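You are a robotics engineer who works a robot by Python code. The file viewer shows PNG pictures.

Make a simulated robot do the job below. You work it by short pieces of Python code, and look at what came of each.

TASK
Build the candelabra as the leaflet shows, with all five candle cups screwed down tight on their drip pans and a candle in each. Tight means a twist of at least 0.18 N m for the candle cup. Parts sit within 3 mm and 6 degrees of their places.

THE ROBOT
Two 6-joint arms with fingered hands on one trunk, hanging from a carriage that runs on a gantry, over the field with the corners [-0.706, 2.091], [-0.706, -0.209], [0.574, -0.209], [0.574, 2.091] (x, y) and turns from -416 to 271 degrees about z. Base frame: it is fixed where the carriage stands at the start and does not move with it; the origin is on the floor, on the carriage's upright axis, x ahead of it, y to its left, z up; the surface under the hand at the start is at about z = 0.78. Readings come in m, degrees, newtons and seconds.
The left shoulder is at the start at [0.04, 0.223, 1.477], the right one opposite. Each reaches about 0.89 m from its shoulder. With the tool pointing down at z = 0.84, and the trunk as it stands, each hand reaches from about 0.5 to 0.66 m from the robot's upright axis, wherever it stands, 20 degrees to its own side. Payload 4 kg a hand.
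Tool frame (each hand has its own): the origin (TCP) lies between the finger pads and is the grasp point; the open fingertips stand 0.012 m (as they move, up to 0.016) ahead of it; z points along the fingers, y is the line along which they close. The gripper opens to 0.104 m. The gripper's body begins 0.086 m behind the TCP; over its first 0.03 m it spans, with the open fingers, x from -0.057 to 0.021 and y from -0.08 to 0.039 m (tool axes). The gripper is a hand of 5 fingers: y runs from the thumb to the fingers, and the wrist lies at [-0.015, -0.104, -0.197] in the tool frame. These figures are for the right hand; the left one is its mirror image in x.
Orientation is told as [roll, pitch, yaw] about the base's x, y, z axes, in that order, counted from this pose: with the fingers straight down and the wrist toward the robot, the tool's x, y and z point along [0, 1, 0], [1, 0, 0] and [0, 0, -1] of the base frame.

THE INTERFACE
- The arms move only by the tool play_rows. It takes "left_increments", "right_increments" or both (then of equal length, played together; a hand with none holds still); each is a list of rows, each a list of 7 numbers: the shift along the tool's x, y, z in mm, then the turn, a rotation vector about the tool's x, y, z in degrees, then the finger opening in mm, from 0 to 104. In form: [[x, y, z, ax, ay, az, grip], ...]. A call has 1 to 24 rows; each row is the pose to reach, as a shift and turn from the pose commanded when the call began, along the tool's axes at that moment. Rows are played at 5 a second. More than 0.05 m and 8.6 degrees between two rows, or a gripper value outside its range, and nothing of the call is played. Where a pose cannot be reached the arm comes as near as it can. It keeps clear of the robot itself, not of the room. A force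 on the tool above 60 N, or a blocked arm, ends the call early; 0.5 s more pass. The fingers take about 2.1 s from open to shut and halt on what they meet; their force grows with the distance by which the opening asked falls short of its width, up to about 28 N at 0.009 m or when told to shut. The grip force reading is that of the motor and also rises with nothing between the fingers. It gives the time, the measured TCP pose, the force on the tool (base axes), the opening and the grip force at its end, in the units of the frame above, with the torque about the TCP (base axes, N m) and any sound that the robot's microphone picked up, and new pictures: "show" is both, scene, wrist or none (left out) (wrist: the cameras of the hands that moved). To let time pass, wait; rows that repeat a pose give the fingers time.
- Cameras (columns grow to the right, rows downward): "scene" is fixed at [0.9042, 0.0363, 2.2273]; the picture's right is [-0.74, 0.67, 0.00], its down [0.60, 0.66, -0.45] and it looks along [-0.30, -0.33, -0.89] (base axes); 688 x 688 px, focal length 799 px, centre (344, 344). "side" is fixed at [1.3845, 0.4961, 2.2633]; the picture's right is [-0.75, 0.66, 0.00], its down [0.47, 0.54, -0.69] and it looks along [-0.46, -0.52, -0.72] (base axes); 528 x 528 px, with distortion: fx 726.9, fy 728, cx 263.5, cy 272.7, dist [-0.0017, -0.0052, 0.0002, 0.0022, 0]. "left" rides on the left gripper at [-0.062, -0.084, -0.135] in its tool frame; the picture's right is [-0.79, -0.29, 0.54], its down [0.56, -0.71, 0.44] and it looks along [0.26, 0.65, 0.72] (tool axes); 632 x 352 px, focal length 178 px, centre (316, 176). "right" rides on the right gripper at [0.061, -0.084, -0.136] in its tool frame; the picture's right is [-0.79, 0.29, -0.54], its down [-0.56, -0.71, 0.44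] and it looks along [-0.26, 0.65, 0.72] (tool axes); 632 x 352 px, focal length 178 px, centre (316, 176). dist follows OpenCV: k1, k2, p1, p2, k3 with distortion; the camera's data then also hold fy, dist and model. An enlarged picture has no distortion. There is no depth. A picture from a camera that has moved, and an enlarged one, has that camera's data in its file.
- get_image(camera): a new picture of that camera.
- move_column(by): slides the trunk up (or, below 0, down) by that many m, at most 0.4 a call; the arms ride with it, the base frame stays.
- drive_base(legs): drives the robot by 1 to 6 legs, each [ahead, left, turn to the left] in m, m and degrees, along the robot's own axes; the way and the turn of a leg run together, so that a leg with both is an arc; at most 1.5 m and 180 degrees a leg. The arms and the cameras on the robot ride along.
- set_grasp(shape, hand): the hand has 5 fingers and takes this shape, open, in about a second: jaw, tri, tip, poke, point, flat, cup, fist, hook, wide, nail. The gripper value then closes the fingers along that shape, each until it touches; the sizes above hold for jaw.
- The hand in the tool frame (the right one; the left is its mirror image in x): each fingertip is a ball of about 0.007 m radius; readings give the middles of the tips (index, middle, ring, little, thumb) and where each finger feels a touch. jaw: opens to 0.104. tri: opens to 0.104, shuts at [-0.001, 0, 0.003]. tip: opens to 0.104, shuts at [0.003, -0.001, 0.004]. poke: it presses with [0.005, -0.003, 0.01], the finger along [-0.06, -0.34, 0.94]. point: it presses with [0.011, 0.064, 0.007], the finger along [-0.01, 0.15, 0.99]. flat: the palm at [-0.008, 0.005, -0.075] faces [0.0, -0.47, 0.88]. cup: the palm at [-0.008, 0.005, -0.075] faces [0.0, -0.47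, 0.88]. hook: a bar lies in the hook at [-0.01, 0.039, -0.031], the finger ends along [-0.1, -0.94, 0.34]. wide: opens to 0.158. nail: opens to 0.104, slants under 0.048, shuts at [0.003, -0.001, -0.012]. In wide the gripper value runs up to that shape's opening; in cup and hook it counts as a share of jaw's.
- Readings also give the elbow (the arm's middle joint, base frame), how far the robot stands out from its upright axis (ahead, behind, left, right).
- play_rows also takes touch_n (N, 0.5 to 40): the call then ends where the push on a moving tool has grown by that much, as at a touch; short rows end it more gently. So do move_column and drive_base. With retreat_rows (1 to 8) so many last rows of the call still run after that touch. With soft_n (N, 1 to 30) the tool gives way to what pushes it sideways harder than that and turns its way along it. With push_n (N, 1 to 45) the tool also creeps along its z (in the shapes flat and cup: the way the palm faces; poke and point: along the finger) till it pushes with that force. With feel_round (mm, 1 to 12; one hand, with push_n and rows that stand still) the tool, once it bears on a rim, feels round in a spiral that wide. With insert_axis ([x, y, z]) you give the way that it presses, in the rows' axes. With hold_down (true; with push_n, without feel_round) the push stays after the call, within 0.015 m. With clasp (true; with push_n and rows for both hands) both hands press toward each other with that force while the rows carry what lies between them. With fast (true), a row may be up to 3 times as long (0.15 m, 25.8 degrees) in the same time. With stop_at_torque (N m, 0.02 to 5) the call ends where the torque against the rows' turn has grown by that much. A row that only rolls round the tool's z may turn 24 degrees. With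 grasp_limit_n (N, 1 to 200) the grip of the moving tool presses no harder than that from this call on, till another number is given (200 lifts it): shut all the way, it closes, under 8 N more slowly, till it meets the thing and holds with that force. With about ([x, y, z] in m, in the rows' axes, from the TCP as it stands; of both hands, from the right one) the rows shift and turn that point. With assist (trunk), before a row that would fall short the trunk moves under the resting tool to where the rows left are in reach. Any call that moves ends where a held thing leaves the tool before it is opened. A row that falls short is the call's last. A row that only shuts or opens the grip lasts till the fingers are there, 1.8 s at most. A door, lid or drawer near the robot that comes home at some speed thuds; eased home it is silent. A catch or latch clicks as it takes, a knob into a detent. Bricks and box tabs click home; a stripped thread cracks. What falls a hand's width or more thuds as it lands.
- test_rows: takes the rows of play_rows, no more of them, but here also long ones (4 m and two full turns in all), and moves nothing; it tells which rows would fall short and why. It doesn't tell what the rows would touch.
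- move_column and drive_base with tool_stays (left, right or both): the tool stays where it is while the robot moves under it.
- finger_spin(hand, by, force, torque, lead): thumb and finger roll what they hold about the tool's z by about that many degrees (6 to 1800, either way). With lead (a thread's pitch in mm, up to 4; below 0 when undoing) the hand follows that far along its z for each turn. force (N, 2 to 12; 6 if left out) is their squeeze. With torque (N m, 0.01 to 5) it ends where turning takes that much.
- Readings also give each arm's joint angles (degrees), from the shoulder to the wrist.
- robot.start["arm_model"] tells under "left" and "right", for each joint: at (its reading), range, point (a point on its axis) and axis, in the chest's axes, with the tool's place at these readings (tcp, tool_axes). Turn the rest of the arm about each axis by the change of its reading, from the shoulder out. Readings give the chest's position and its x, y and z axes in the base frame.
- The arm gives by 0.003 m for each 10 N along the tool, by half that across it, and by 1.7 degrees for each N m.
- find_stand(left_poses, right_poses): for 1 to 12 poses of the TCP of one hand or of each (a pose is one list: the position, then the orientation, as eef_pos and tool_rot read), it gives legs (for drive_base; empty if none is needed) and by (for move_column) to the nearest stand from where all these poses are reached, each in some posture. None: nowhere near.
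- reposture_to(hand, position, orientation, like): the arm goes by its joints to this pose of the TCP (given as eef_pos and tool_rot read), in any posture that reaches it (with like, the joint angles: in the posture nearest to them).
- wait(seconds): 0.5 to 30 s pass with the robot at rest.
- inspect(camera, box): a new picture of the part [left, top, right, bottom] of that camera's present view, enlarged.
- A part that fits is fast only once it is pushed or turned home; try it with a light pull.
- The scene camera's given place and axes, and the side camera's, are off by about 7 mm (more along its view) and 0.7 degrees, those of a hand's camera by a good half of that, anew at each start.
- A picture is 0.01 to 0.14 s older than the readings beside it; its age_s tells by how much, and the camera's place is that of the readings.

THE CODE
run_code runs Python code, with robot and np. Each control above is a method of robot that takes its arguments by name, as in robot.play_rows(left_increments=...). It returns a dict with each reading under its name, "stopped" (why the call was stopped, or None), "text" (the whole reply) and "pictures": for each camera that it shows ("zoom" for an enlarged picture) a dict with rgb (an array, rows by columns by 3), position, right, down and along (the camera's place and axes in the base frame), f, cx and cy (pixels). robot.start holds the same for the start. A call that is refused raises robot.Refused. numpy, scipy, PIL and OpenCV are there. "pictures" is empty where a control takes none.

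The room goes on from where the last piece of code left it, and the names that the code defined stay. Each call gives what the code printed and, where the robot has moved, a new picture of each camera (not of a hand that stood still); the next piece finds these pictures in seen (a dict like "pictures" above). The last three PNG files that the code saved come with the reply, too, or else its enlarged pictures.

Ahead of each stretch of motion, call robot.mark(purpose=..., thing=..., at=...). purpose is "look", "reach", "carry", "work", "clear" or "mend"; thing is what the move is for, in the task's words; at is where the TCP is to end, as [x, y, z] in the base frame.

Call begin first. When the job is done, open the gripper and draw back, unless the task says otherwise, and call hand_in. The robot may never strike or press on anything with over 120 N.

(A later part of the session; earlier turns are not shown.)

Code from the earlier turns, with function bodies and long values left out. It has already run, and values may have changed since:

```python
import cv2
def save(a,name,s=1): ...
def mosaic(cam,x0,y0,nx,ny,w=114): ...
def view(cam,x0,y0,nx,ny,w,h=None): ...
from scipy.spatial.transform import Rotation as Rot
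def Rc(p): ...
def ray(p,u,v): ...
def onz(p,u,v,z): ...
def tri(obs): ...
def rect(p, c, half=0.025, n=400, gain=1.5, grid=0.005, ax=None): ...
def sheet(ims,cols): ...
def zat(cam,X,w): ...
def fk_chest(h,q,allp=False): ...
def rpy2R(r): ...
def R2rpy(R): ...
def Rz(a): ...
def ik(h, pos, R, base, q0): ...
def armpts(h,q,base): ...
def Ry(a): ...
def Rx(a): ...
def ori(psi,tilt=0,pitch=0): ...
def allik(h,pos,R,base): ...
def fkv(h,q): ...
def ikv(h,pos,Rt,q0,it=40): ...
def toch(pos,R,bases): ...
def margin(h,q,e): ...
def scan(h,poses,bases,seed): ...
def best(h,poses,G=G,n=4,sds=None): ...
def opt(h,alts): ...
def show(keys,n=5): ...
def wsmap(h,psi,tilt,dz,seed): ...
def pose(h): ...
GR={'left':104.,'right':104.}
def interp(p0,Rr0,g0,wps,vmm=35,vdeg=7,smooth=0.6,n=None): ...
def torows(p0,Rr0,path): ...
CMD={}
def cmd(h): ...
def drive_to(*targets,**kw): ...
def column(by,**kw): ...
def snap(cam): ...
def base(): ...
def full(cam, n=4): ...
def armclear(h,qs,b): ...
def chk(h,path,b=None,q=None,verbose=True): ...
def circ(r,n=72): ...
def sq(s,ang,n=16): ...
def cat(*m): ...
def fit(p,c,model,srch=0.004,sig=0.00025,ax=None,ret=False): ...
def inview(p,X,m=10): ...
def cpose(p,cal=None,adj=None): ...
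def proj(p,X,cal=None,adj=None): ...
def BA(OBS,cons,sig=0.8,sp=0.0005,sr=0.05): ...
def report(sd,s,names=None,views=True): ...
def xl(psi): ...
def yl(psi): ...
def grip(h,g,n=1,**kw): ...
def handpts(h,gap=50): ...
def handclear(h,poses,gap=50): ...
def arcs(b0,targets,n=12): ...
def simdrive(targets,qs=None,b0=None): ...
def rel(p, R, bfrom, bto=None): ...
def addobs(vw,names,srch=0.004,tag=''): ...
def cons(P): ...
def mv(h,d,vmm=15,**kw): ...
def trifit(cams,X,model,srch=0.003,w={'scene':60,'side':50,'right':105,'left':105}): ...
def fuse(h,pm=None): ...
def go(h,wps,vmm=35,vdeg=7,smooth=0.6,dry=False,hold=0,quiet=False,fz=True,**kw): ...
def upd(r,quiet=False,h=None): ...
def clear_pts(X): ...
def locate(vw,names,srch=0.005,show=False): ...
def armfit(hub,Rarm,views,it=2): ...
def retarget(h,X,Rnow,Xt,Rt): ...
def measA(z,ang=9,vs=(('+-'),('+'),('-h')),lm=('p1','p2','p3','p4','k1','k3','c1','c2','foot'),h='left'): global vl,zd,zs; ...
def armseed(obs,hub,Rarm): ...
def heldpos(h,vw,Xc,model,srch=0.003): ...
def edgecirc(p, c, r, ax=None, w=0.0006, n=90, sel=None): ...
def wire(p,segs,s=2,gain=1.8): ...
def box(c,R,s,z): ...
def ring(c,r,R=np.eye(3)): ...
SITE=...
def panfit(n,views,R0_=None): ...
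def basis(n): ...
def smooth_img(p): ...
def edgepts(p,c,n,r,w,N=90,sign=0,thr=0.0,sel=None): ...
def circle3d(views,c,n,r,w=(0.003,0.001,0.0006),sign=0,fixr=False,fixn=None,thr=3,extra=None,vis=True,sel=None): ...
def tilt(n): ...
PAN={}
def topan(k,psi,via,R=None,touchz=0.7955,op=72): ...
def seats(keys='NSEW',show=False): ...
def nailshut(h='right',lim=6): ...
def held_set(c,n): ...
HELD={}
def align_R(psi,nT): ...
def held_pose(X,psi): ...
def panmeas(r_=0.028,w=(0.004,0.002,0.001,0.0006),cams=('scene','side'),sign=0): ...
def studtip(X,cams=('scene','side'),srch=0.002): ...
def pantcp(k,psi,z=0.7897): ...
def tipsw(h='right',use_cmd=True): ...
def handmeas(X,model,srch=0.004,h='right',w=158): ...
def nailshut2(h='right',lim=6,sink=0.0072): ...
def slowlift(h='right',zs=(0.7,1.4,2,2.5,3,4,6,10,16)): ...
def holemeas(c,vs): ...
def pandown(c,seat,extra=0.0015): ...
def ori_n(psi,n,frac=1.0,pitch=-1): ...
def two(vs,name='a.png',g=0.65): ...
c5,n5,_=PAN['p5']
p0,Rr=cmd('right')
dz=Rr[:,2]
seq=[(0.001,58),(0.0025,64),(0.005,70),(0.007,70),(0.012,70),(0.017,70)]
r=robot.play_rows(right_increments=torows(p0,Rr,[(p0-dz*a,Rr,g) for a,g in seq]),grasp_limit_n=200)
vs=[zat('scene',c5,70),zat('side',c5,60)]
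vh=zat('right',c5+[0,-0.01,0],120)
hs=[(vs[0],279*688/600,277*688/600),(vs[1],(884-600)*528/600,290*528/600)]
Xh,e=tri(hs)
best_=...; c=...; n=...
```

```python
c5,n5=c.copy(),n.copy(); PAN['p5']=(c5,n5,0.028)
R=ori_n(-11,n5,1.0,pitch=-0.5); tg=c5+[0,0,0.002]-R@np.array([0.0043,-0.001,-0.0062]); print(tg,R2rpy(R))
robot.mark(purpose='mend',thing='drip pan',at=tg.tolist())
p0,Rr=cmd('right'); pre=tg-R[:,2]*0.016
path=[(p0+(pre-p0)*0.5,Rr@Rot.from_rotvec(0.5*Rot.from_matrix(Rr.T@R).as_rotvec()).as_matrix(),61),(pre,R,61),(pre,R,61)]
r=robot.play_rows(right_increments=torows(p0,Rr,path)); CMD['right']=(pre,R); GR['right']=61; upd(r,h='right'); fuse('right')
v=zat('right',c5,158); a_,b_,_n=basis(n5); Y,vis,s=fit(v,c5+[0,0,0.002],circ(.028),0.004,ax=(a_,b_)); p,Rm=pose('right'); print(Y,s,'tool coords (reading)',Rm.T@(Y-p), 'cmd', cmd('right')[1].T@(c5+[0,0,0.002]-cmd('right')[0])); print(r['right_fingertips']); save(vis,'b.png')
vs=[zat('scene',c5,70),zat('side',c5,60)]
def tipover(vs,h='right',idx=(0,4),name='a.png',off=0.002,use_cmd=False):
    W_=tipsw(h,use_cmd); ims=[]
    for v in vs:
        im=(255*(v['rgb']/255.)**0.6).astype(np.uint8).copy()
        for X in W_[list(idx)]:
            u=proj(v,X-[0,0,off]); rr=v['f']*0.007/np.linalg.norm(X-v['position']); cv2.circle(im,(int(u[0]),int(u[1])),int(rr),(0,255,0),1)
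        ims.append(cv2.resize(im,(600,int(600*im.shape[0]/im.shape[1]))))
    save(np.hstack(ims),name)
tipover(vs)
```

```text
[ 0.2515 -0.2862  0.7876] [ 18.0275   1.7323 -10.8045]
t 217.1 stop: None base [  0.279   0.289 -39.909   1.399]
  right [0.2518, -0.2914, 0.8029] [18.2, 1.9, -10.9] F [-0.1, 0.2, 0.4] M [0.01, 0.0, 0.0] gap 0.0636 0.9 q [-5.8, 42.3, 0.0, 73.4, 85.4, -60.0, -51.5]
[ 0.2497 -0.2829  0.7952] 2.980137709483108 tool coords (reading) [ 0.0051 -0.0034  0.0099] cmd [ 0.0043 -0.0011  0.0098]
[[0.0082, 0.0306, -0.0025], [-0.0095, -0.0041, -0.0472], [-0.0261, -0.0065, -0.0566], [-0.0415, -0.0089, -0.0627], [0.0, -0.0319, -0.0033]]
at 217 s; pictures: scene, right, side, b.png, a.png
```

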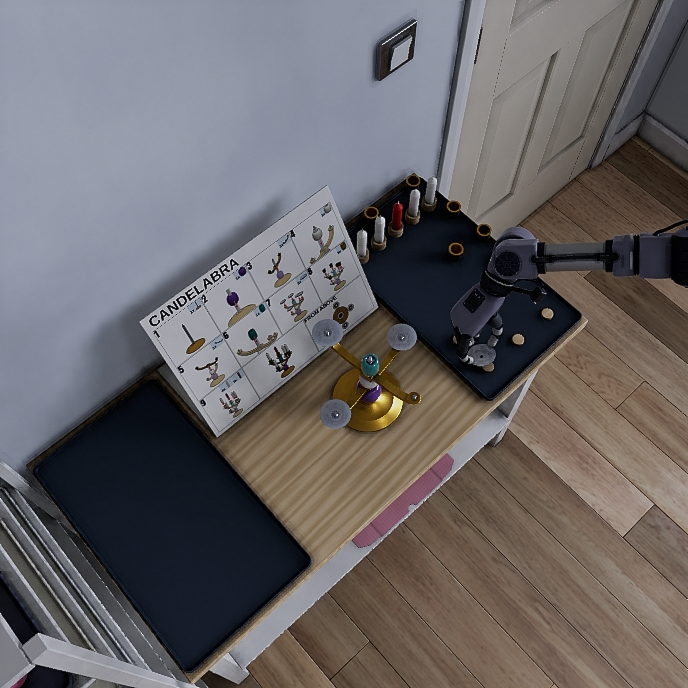

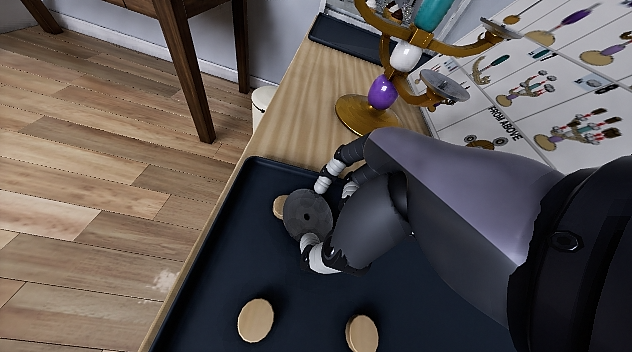

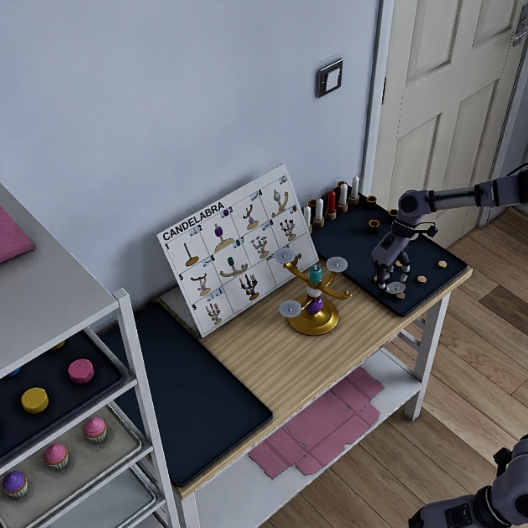

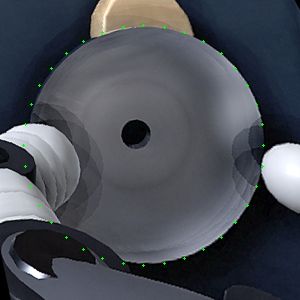

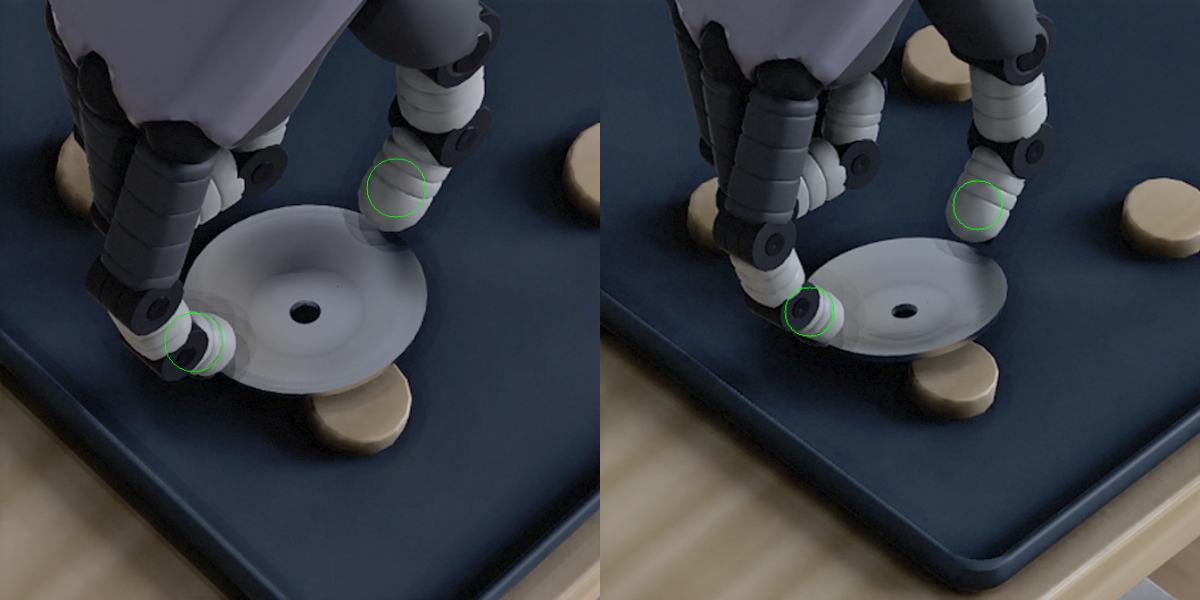

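```python
r=grip('right',61,grasp_limit_n=200)
vs=[zat('scene',c5,70),zat('side',c5,60)]; tipover(vs)
c,n,_,ims=circle3d(vs,c5,n5,0.028,w=(0.002,0.001,0.0006),fixr=True,thr=1.0); print(c,tilt(n))
```

```text
t 217.8 stop: None base [  0.279   0.289 -39.909   1.399]
  right [0.2517, -0.2914, 0.8029] [18.2, 1.9, -10.9] F [-0.13, -0.2, -0.21] M [-0.04, -0.01, 0.01] gap 0.0607 0.0 q [-5.8, 42.3, 0.0, 73.5, 85.4, -59.9, -51.4]
  tips [[0.009, 0.0367, -0.0025], [-0.0102, -0.0036, -0.047], [-0.0263, -0.007, -0.0555], [-0.0427, -0.0093, -0.0619], [0.0003, -0.0389, -0.004]]
[ 0.2512 -0.2839  0.793 ] (18.2, -94)
at 218 s; pictures: scene, side, a.png
```

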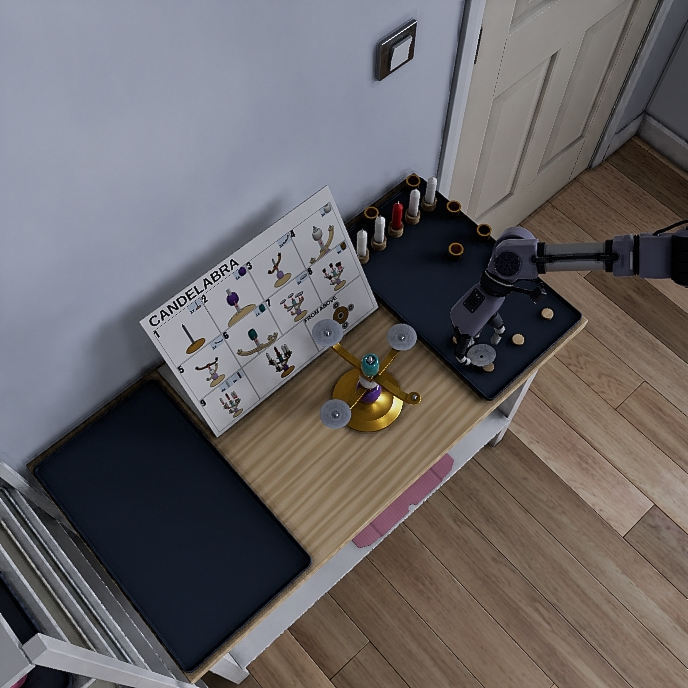

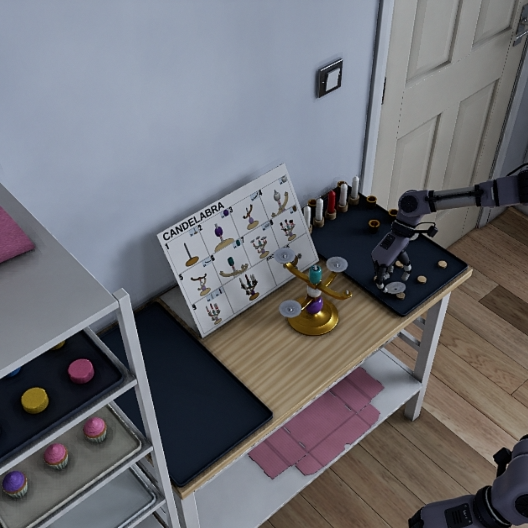

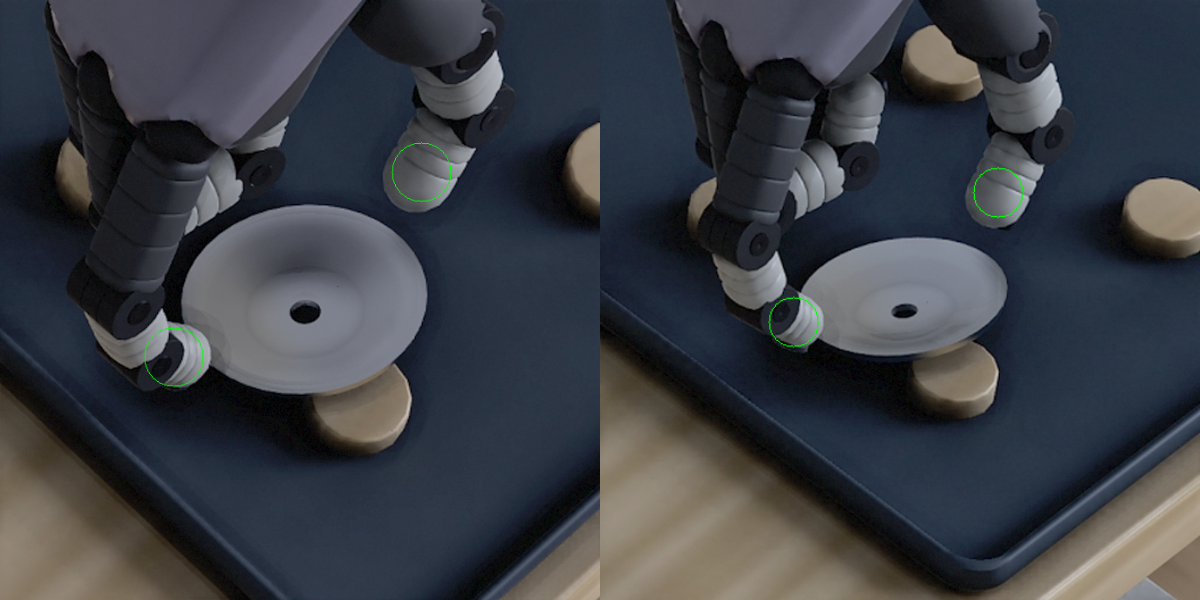

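```python
p0,Rr=cmd('right'); tg=p0+Rr[:,2]*0.0128-Rr[:,1]*0.0005
robot.mark(purpose='mend',thing='drip pan',at=tg.tolist())
r=go('right',[(tg,None,None,5)],touch_n=2,smooth=0.3)
vs=[zat('scene',c5,70),zat('side',c5,60)]; tipover(vs,name='c.png')
c,n,_,ims=circle3d(vs,c5,n5,0.028,w=(0.002,0.001,0.0006),fixr=True,thr=1.0); print(c,tilt(n))
if not r['stopped'] and np.linalg.norm(c-c5)<0.002:
    r=grip('right',41,grasp_limit_n=6)
vs=[zat('scene',c5,70),zat('side',c5,60)]; two(vs)
c,n,_,ims=circle3d(vs,c5,n5,0.028,w=(0.004,0.002,0.001,0.0006),fixr=True,thr=1.0); print(c,tilt(n))
```

```text
t 219.1 stop: None base [  0.279   0.289 -39.909   1.399]
  right [0.2521, -0.2865, 0.7902] [18.2, 1.9, -10.9] F [0.3, -0.1, -0.4] M [0.01, 0.05, 0.0] gap 0.0614 0.1 q [-4.8, 40.7, 0.0, 71.2, 84.6, -59.9, -53.3]
  cmd [ 0.2513 -0.287   0.7906]
[ 0.2512 -0.2839  0.7929] (18.2, -94)
t 220.0 stop: None base [  0.279   0.289 -39.909   1.399]
  right [0.2514, -0.2872, 0.7891] [18.2, 1.9, -10.9] F [-0.09, -0.19, -0.14] M [-0.01, 0.03, 0.02] gap 0.0495 3.6 q [-4.9, 40.7, 0.0, 71.0, 84.6, -59.8, -53.5]
  tips [[0.0093, 0.0286, -0.0104], [-0.0105, -0.0038, -0.0479], [-0.0262, -0.0063, -0.0559], [-0.0427, -0.0093, -0.0619], [0.0013, -0.0298, -0.0116]]
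[ 0.2502 -0.2869  0.7885] (12.8, -92)
at 220 s; pictures: scene, right, side, c.png, a.png
```

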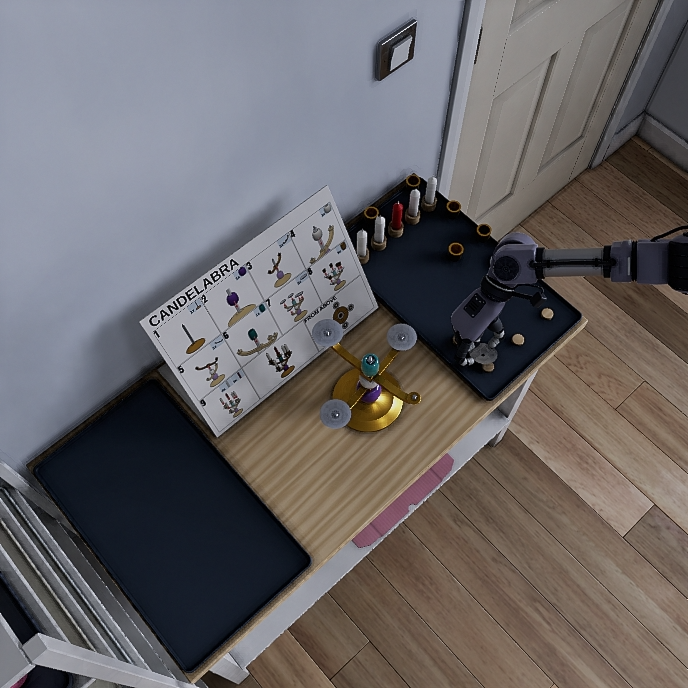

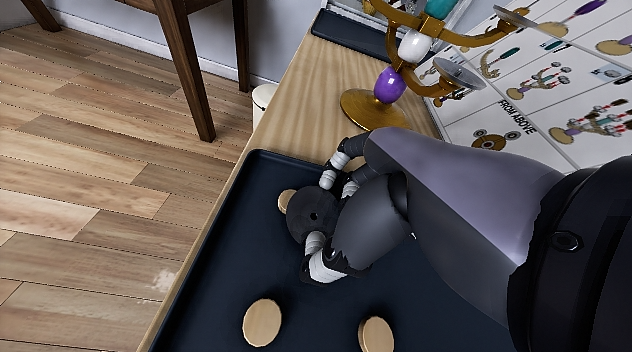

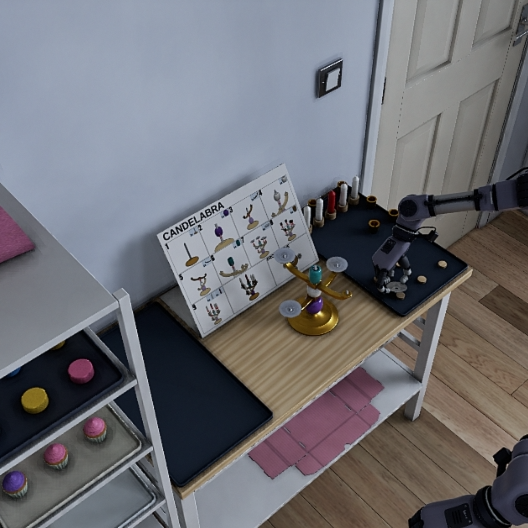

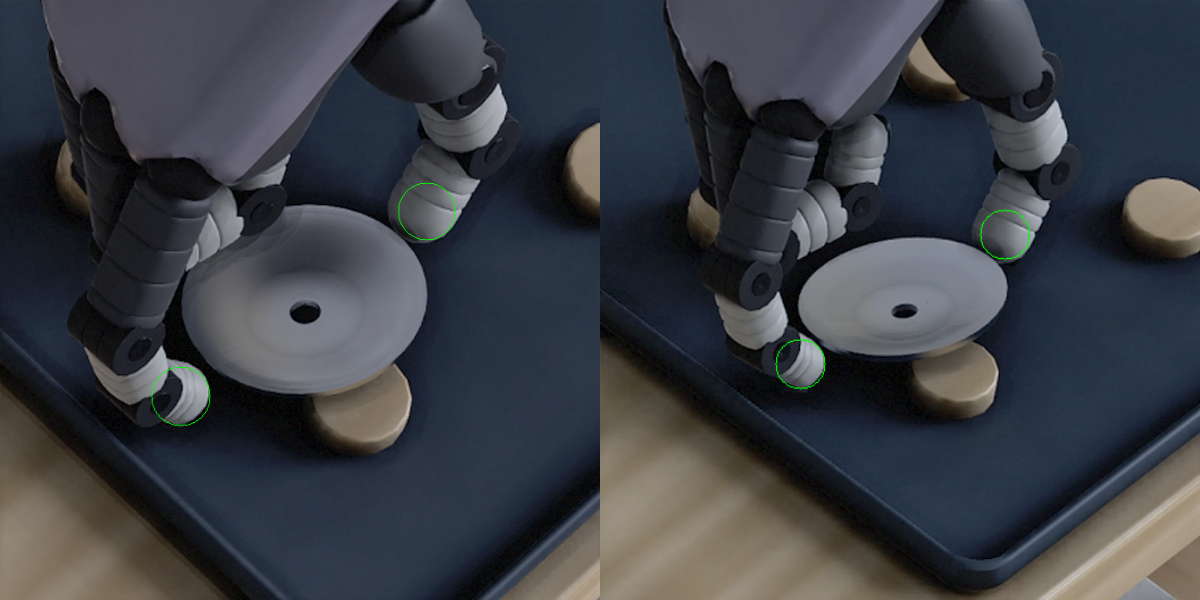

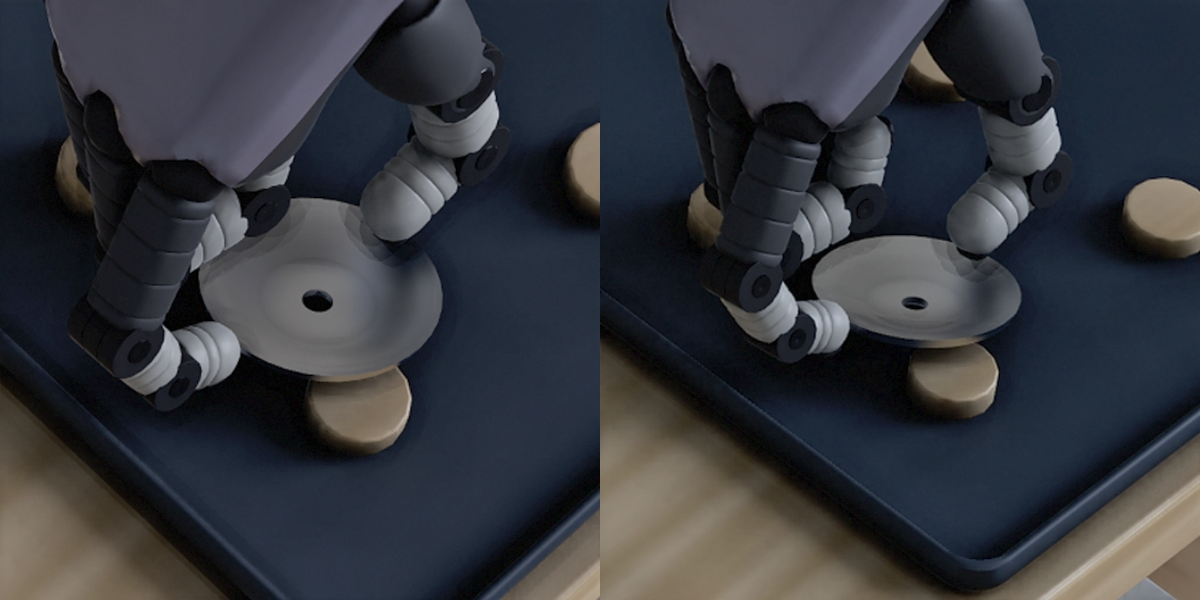

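```python
p0,Rr=cmd('right'); dz=Rr[:,2]
robot.mark(purpose='mend',thing='drip pan',at=(p0-dz*0.014).tolist())
seq=[(0.004,50),(0.009,54),(0.014,61),(0.014,61)]
r=robot.play_rows(right_increments=torows(p0,Rr,[(p0-dz*a,Rr,g) for a,g in seq]),grasp_limit_n=200); CMD['right']=(p0-dz*seq[-1][0],Rr); GR['right']=61; upd(r,h='right'); print(r['right_fingertips'])
vs=[zat('scene',c5,70),zat('side',c5,60)]; two(vs)
c,n,_,ims=circle3d(vs,[0.2468,-0.2858,0.7918],[-0.05,-0.26,1],0.028,w=(0.004,0.003,0.002,0.001,0.0006),fixr=True,thr=1.0); print(c,tilt(n)); save(sheet(ims,2),'b.png',1.3)
```

```text
t 221.3 stop: None base [  0.279   0.289 -39.909   1.399]
  right [0.251, -0.2917, 0.8035] [18.2, 1.9, -10.9] F [-0.6, 0.0, -0.3] M [0.01, 0.01, 0.01] gap 0.0604 0.1 q [-5.7, 42.4, 0.0, 73.3, 85.4, -60.0, -51.5]
[[0.0089, 0.0374, -0.0033], [-0.0102, -0.0042, -0.0468], [-0.0261, -0.0079, -0.0548], [-0.0427, -0.0093, -0.0619], [0.0006, -0.0382, -0.0052]]
[ 0.2459 -0.2843  0.7925] (15.0, -100)
at 221 s; pictures: scene, right, side, a.png, b.png
```

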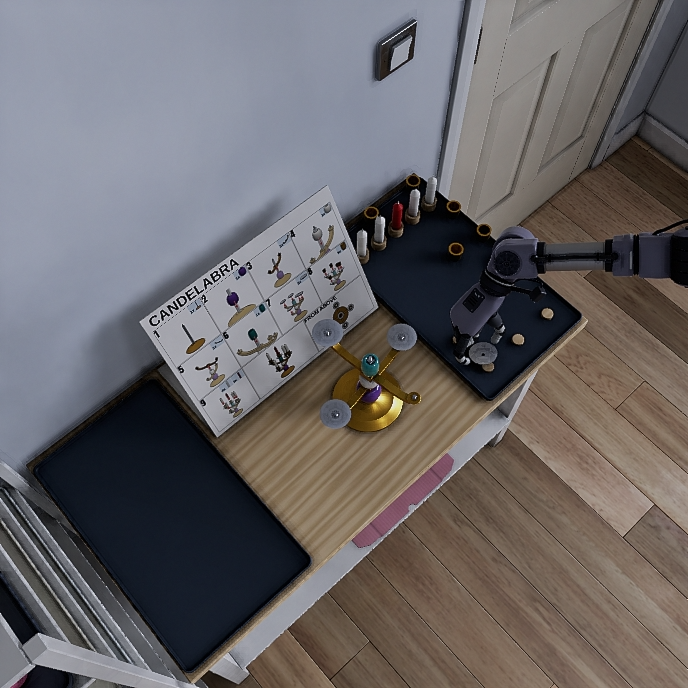

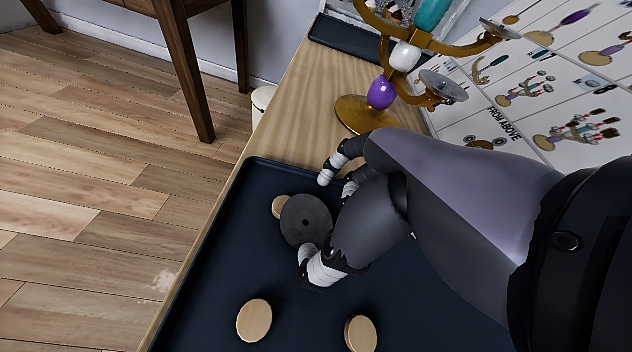

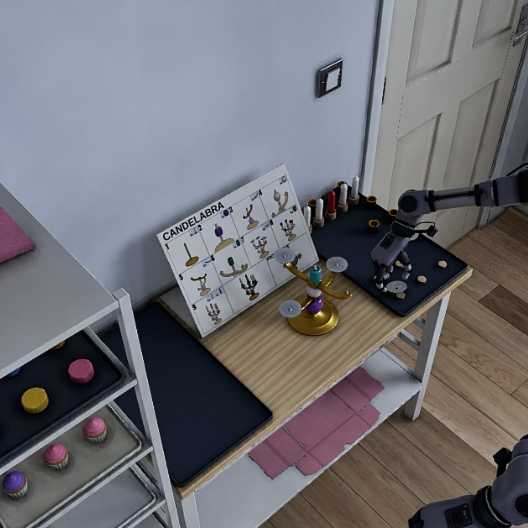

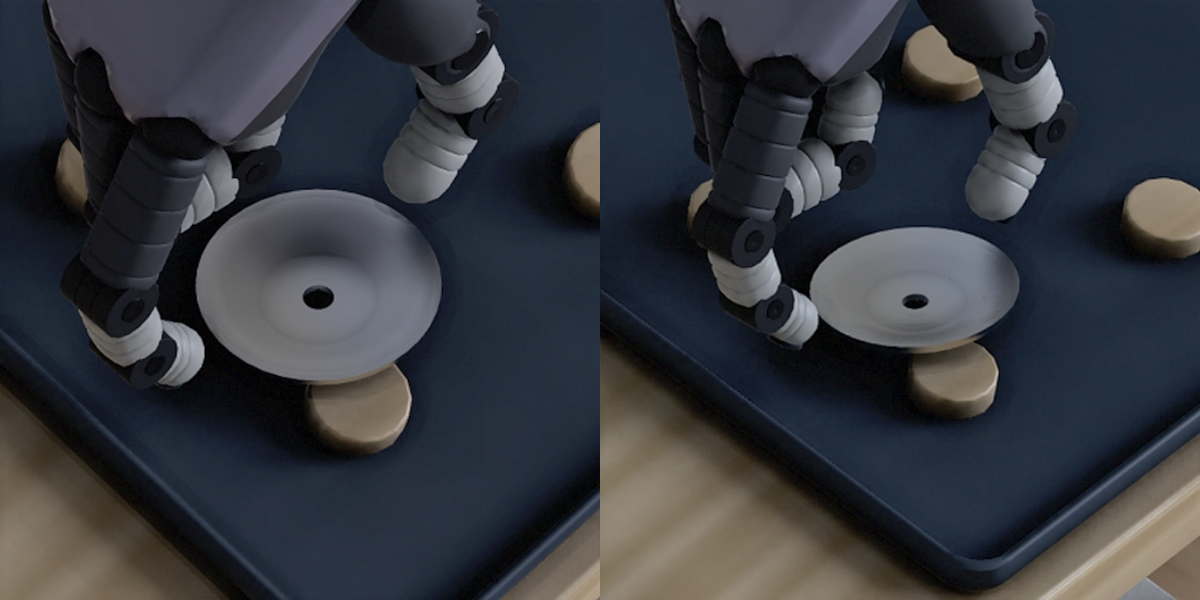

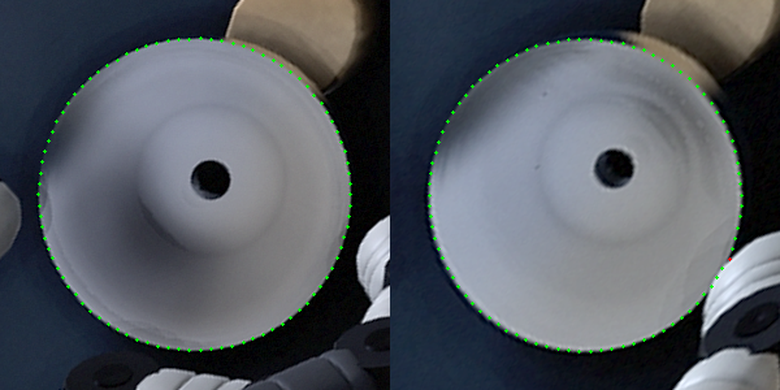

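```python
c5,n5=c.copy(),n.copy(); PAN['p5']=(c5,n5,0.028)
R=ori(-11,0,-1); tg=pantcp('p5',-11,0.7872)+0.0003*yl(-11)
robot.mark(purpose='mend',thing='drip pan',at=tg.tolist())
r=go('right',[(tg+[0,0,0.019],R,None,10)],smooth=0.3)
Y,vis,v=None,None,zat('right',c5,158); a_,b_,_n=basis(n5); Y,vis,s=fit(v,c5+[0,0,0.001],circ(.028),0.004,ax=(a_,b_)); p,Rm=pose('right'); print(Y,s,'tool coords (reading)',Rm.T@(Y-p), 'cmd', cmd('right')[1].T@(c5-cmd('right')[0])); print(r['right_fingertips']); save(vis,'b.png')
vs=[zat('scene',c5,70),zat('side',c5,60)]; tipover(vs,off=0.003)
```

```text
t 222.7 stop: None base [  0.279   0.289 -39.909   1.399]
  right [0.2452, -0.2892, 0.8054] [0.2, -1.0, -11.0] F [-0.7, -0.6, -0.3] M [-0.03, 0.0, -0.01] gap 0.0606 0.0 q [-20.2, 43.2, 0.0, 90.8, 70.6, -39.3, -45.0]
  cmd [ 0.2457 -0.2886  0.806 ]
[ 0.2462 -0.2853  0.7932] 4.923082259876196 tool coords (reading) [0.0039 0.     0.0122] cmd [ 0.0042 -0.0009  0.0135]
[[0.0089, 0.0374, -0.0033], [-0.0102, -0.0042, -0.0468], [-0.0261, -0.0079, -0.0548], [-0.0427, -0.0093, -0.0619], [-0.0003, -0.0382, -0.0035]]
at 223 s; pictures: scene, right, side, b.png, a.png
```

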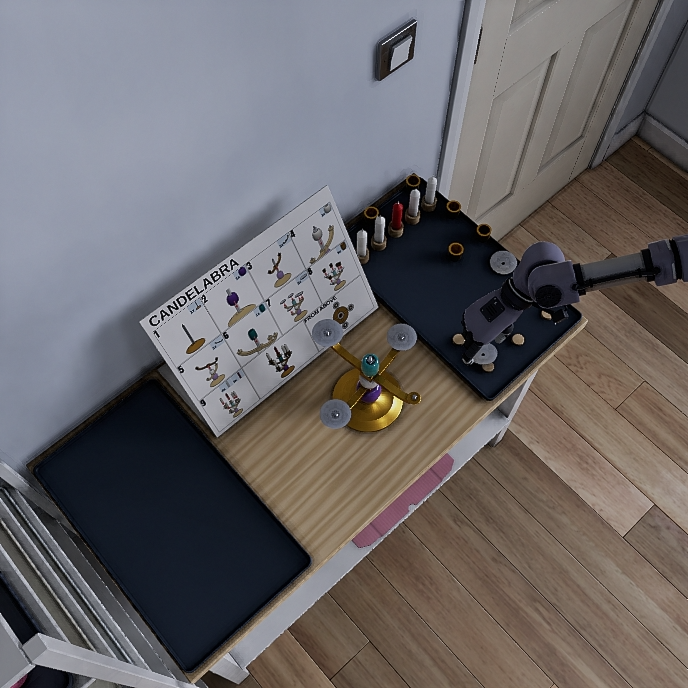

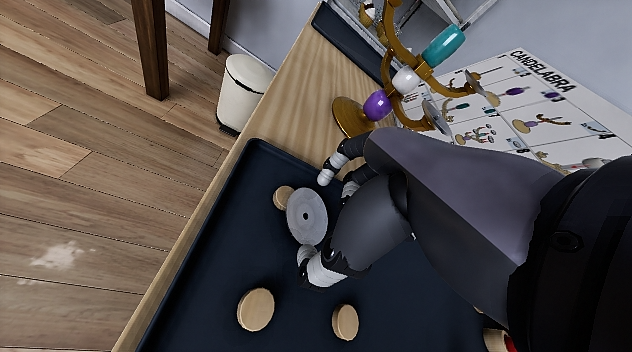

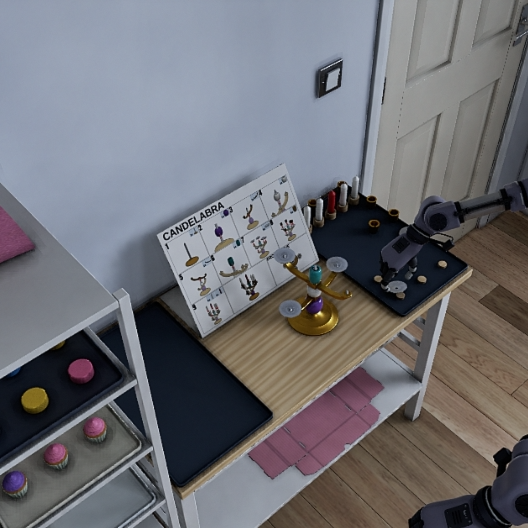

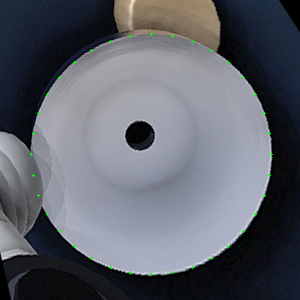

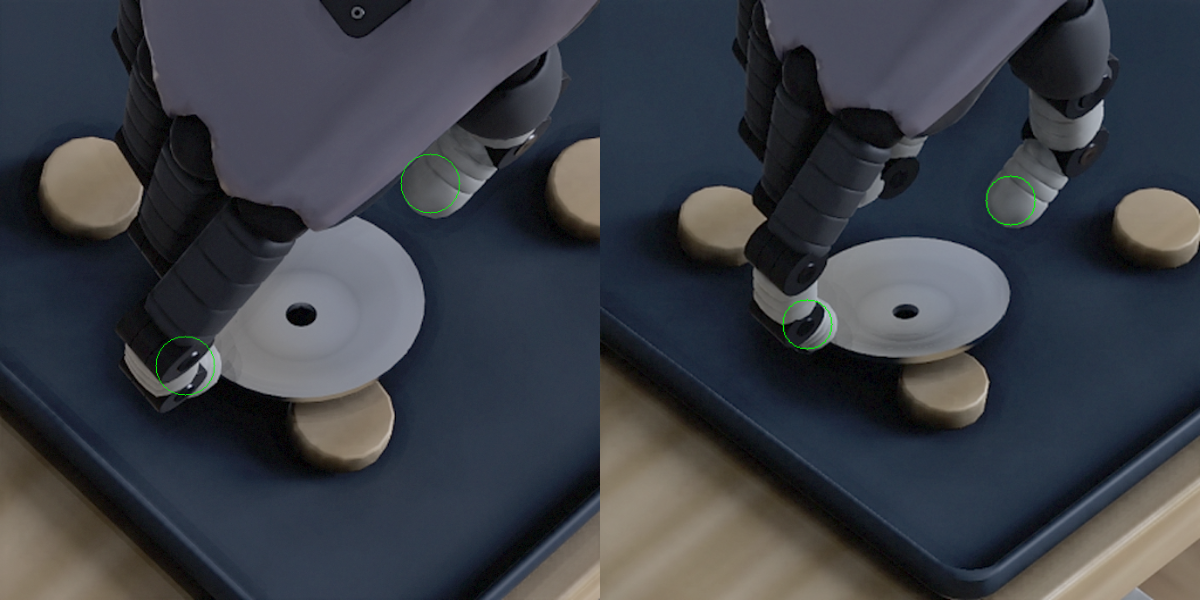

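```python
p0,Rr=cmd('right'); tg=np.array([p0[0],p0[1],0.7872])
r=go('right',[(tg+[0,0,0.008],None,None,5),(tg,None,None,2.5)],touch_n=2.5,smooth=0.3)
vs=[zat('scene',c5,70),zat('side',c5,60)]; tipover(vs,off=0.003,name='c.png')
c,n,_,ims=circle3d(vs,c5,n5,0.028,w=(0.002,0.001,0.0006),fixr=True,thr=1.0); print(c,tilt(n))
if r['stopped'] and cmd('right')[0][2]<0.792 and np.linalg.norm(c-c5)<0.002:
    r=nailshut2(sink=0.0065)
vs=[zat('scene',c5,70),zat('side',c5,60)]; two(vs)
```

```text
t 224.6 stop: stopped in row 7 (right hand): the force on the tool changed by as much as was asked; the commanded pose now lies on the row's line, as far along as the tool got base [  0.279   0.289 -39.909   1.399]
  right [0.2443, -0.2891, 0.7903] [0.2, -0.9, -11.0] F [-0.5, 0.4, 0.9] M [-0.02, 0.05, -0.02] gap 0.0611 0.1 q [-18.0, 40.8, 0.0, 87.2, 71.1, -40.0, -48.6]
  extra {'right_touch': [None, None, None, None, [0.0052, -0.0382, 0.0039]]}
  cmd [ 0.2457 -0.2886  0.7903]
[ 0.2458 -0.2844  0.7924] (15.0, -100)
t 227.4 stop: None base [  0.279   0.288 -39.913   1.399]
  right [0.2436, -0.2888, 0.7858] [-0.1, -0.9, -11.0] F [-2.38, 1.53, 6.23] M [0.06, 0.2, 0.01] gap 0.0546 5.7 q [-17.6, 40.2, 0.0, 86.3, 70.7, -40.1, -49.4]
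  extra {'right_touch': [[0.0087, 0.0254, -0.0077], None, None, None, [0.0035, -0.0317, -0.0021]]}
[[0.0087, 0.0304, -0.0071], [-0.01, -0.0027, -0.0584], [-0.0273, -0.005, -0.066], [-0.0428, -0.0071, -0.0714], [0.0013, -0.0345, -0.0073]]
at 227 s; pictures: scene, right, side, c.png, a.png
```

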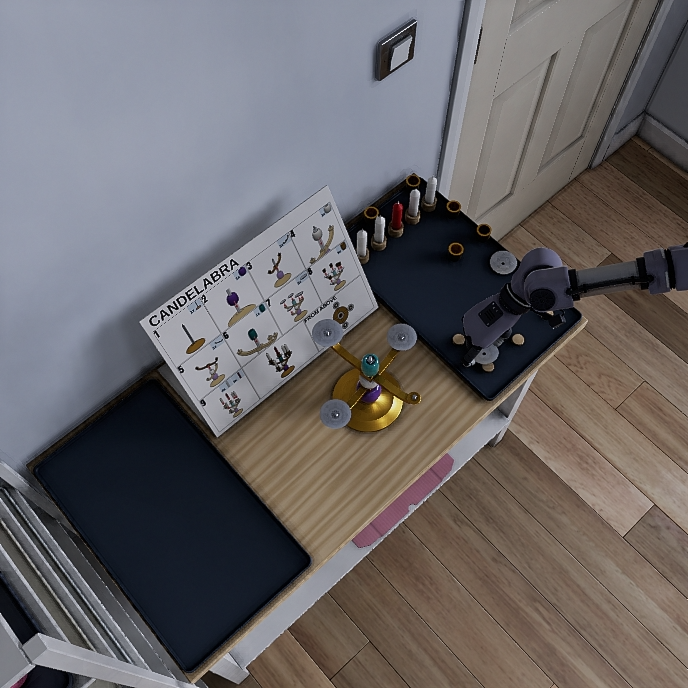

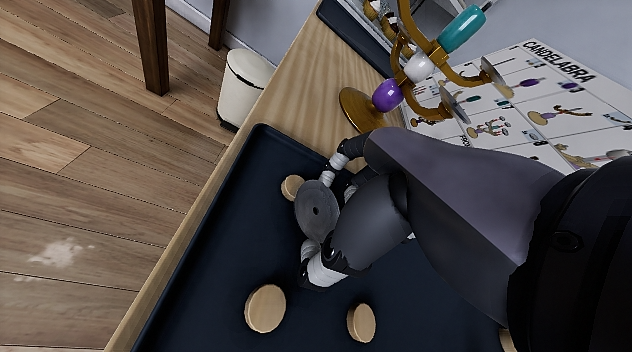

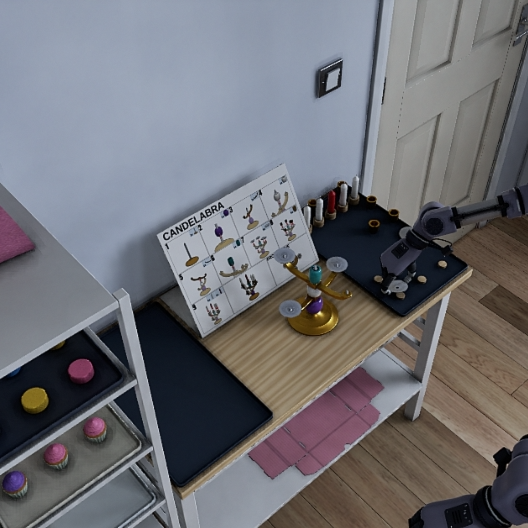

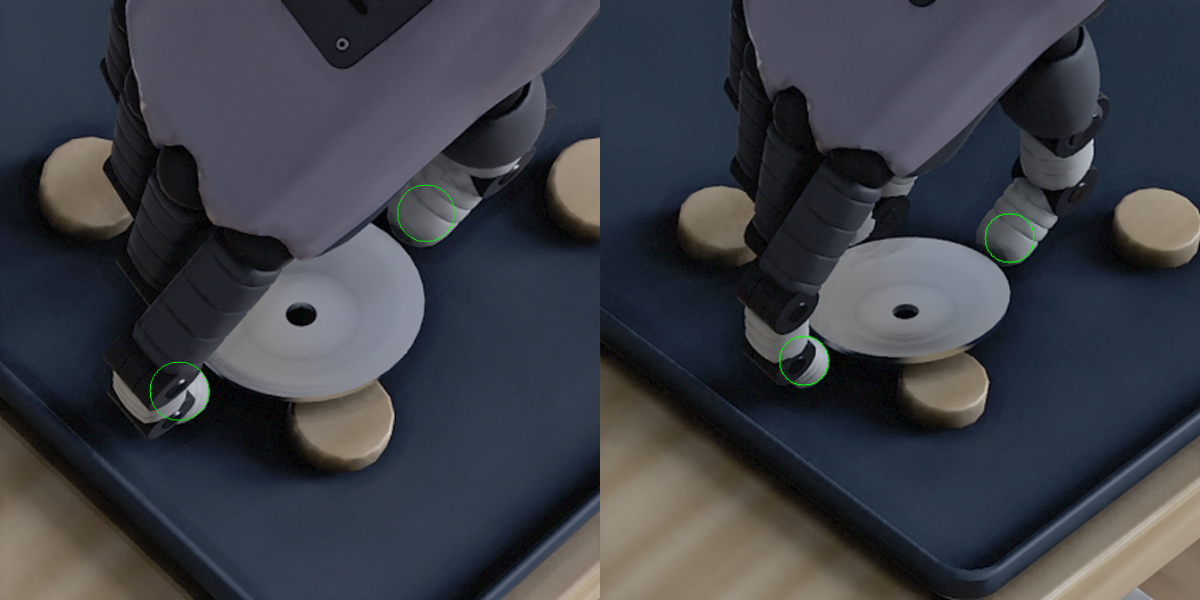

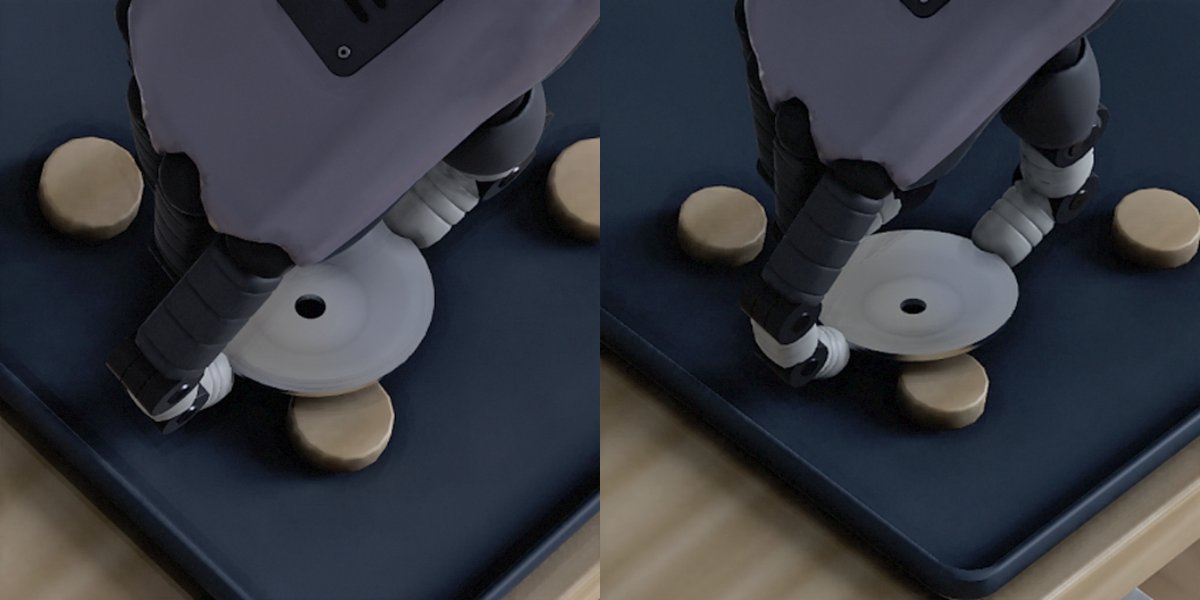

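```python
p0,Rr=cmd('right')
robot.mark(purpose='carry',thing='drip pan',at=(p0+[0,0,0.02]).tolist())
r=slowlift(zs=(0.7,1.4,2,2.5,3,4,6,10,15,20))
cc=np.array([0.2432,-0.2843,0.8105])
vs=[zat('scene',cc,70),zat('side',cc,60)]; two(vs)
c,n,_,ims=circle3d(vs,cc,[-0.03,-0.22,1],0.028,w=(0.004,0.003,0.002,0.001,0.0006),fixr=True,thr=1.0); print(c,tilt(n)); save(sheet(ims,2),'b.png',1.3)
```

```text
t 229.8 stop: None base [  0.279   0.289 -39.909   1.399]
  right [0.2455, -0.2896, 0.8042] [-0.1, -1.1, -11.0] F [0.2, -0.8, -1.1] M [0.01, -0.02, -0.01] gap 0.0545 6.1 q [-20.0, 42.8, 0.0, 90.4, 70.5, -39.1, -45.6]
  extra {'right_touch': [[0.0094, 0.0258, -0.0094], None, None, None, [-0.0001, -0.0278, -0.0078]]}
[[0.0087, 0.0304, -0.0071], [-0.01, -0.0027, -0.0584], [-0.0273, -0.005, -0.066], [-0.0428, -0.0071, -0.0714], [0.0011, -0.0346, -0.008]]
[ 0.2453 -0.2844  0.8112] (11.8, -109)
at 230 s; pictures: scene, right, side, a.png, b.png
```

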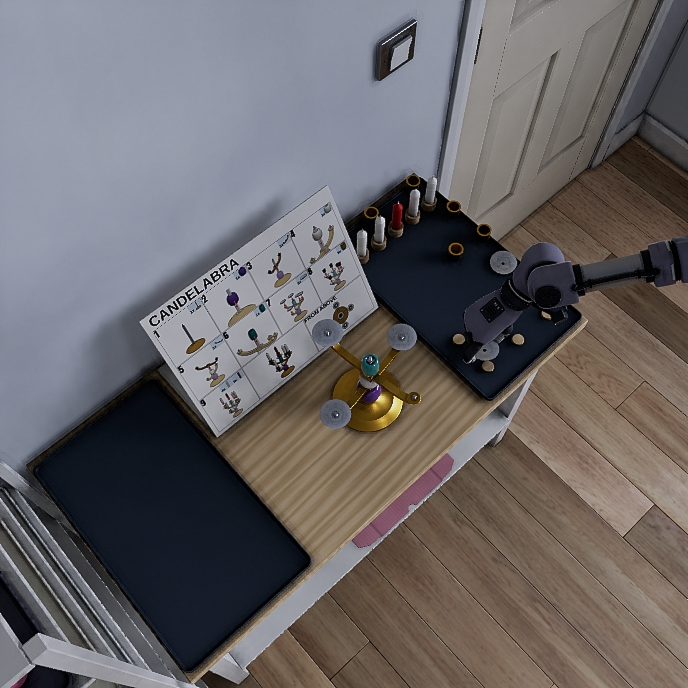

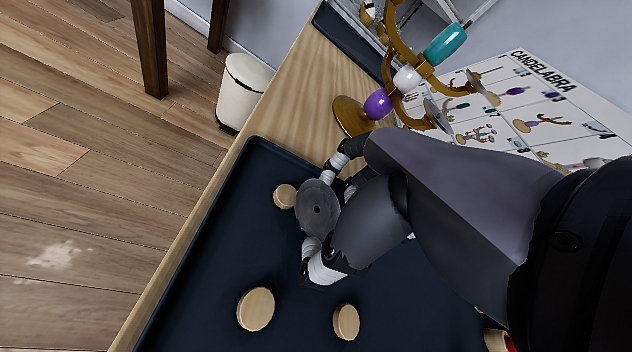

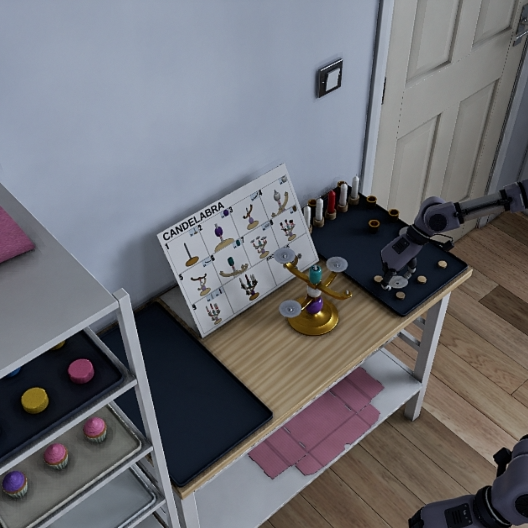

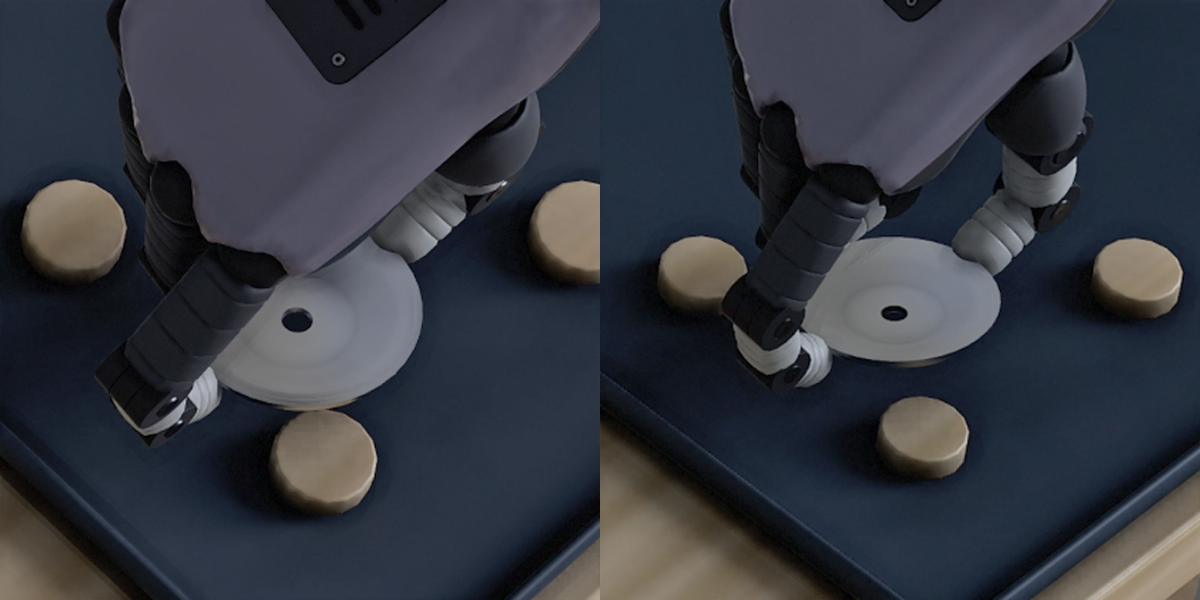

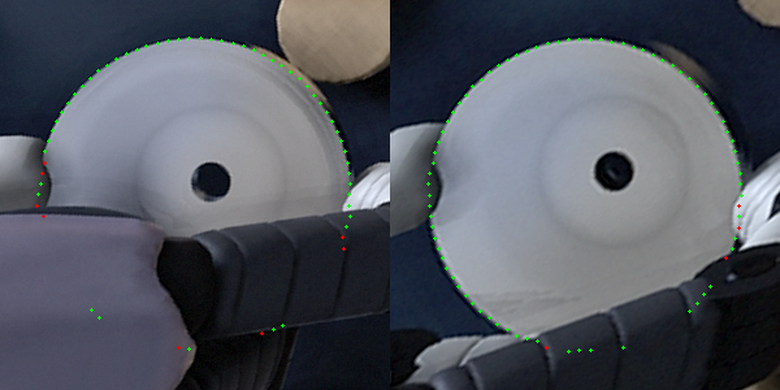

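```python
held_set(c,n); print(HELD)
psi=-55
tg,R=held_pose(SITE['N']+[0,0,0.011+0.0072+0.008],psi); print(tg,R2rpy(R))
p0,Rr=cmd('right')
def mid(Ra,Rb,t): return Ra@Rot.from_rotvec(t*Rot.from_matrix(Ra.T@Rb).as_rotvec()).as_matrix()
w=[(p0+[0.003,0.002,0.05],None,None,20),(np.array([0.30,-0.272,0.965]),mid(Rr,R,0.55)),(tg+[-0.04,0.003,0.045],R),(tg+[0,0,0.02],R,None,15),(tg,R,None,10)]
pth=go('right',w,dry=True,vmm=30)
robot.mark(purpose='carry',thing='drip pan',at=tg.tolist())
r=go('right',w,vmm=30)
c,n,ims,vs=panmeas(w=(0.004,0.002,0.001,0.0006))
save(sheet(ims,2),'b.png',1.2); two(vs); X,_=holemeas(c,vs)
```

```text
{'c': array([ 0.004 , -0.0013, -0.0074]), 'n': array([-0.2011, -0.0102, -0.9795])}
[ 0.4602 -0.2771  0.9562] [-11.6046   0.587  -55.0597]
 chk 18 rows; margins [34, 33, 32, 30, 32, 27, 22, 19, 20, 22, 26, 25, 22, 21, 20, 20, 20, 20] q end [  7.  -3. 102. -21. -76.  10.] max step 18.0 elbow [0.2351 0.057  1.0624] wrist [ 0.4221 -0.1789  1.1536]
 arm clearance {'wall': 0.368, 'shelf': 0.544, 'leaf': 0.267, 'cand': 0.101, 'table': 0.135}
 hand {'wall': 0.35, 'shelf': 0.535, 'leaf': 0.167, 'cand': 0.0, 'table': 0.007}
t 233.7 stop: None base [  0.279   0.289 -39.909   1.399]
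  right [0.4579, -0.2766, 0.9559] [-11.5, 0.6, -55.1] F [0.8, 1.0, 0.9] M [0.01, 0.01, -0.02] gap 0.0544 6.0 q [7.1, -2.5, 0.0, 102.1, -20.9, -75.7, 9.8]
  extra {'right_touch': [[0.0091, 0.0262, -0.0091], None, None, None, [0.0005, -0.0276, -0.008]]}
  cmd [ 0.4597 -0.277   0.9562]
 pan [ 0.4634 -0.2736  0.9614] (1.5, 33) vs expected [-0.1 -0.6 -1.2]
   scene [ 0.4639 -0.2731  0.9569] 2.54
   side [ 0.4633 -0.2739  0.9569] 2.48
 hole [ 0.4647 -0.2726  0.959 ] [0.1 0.1]
at 234 s; pictures: scene, right, side, b.png, a.png
```

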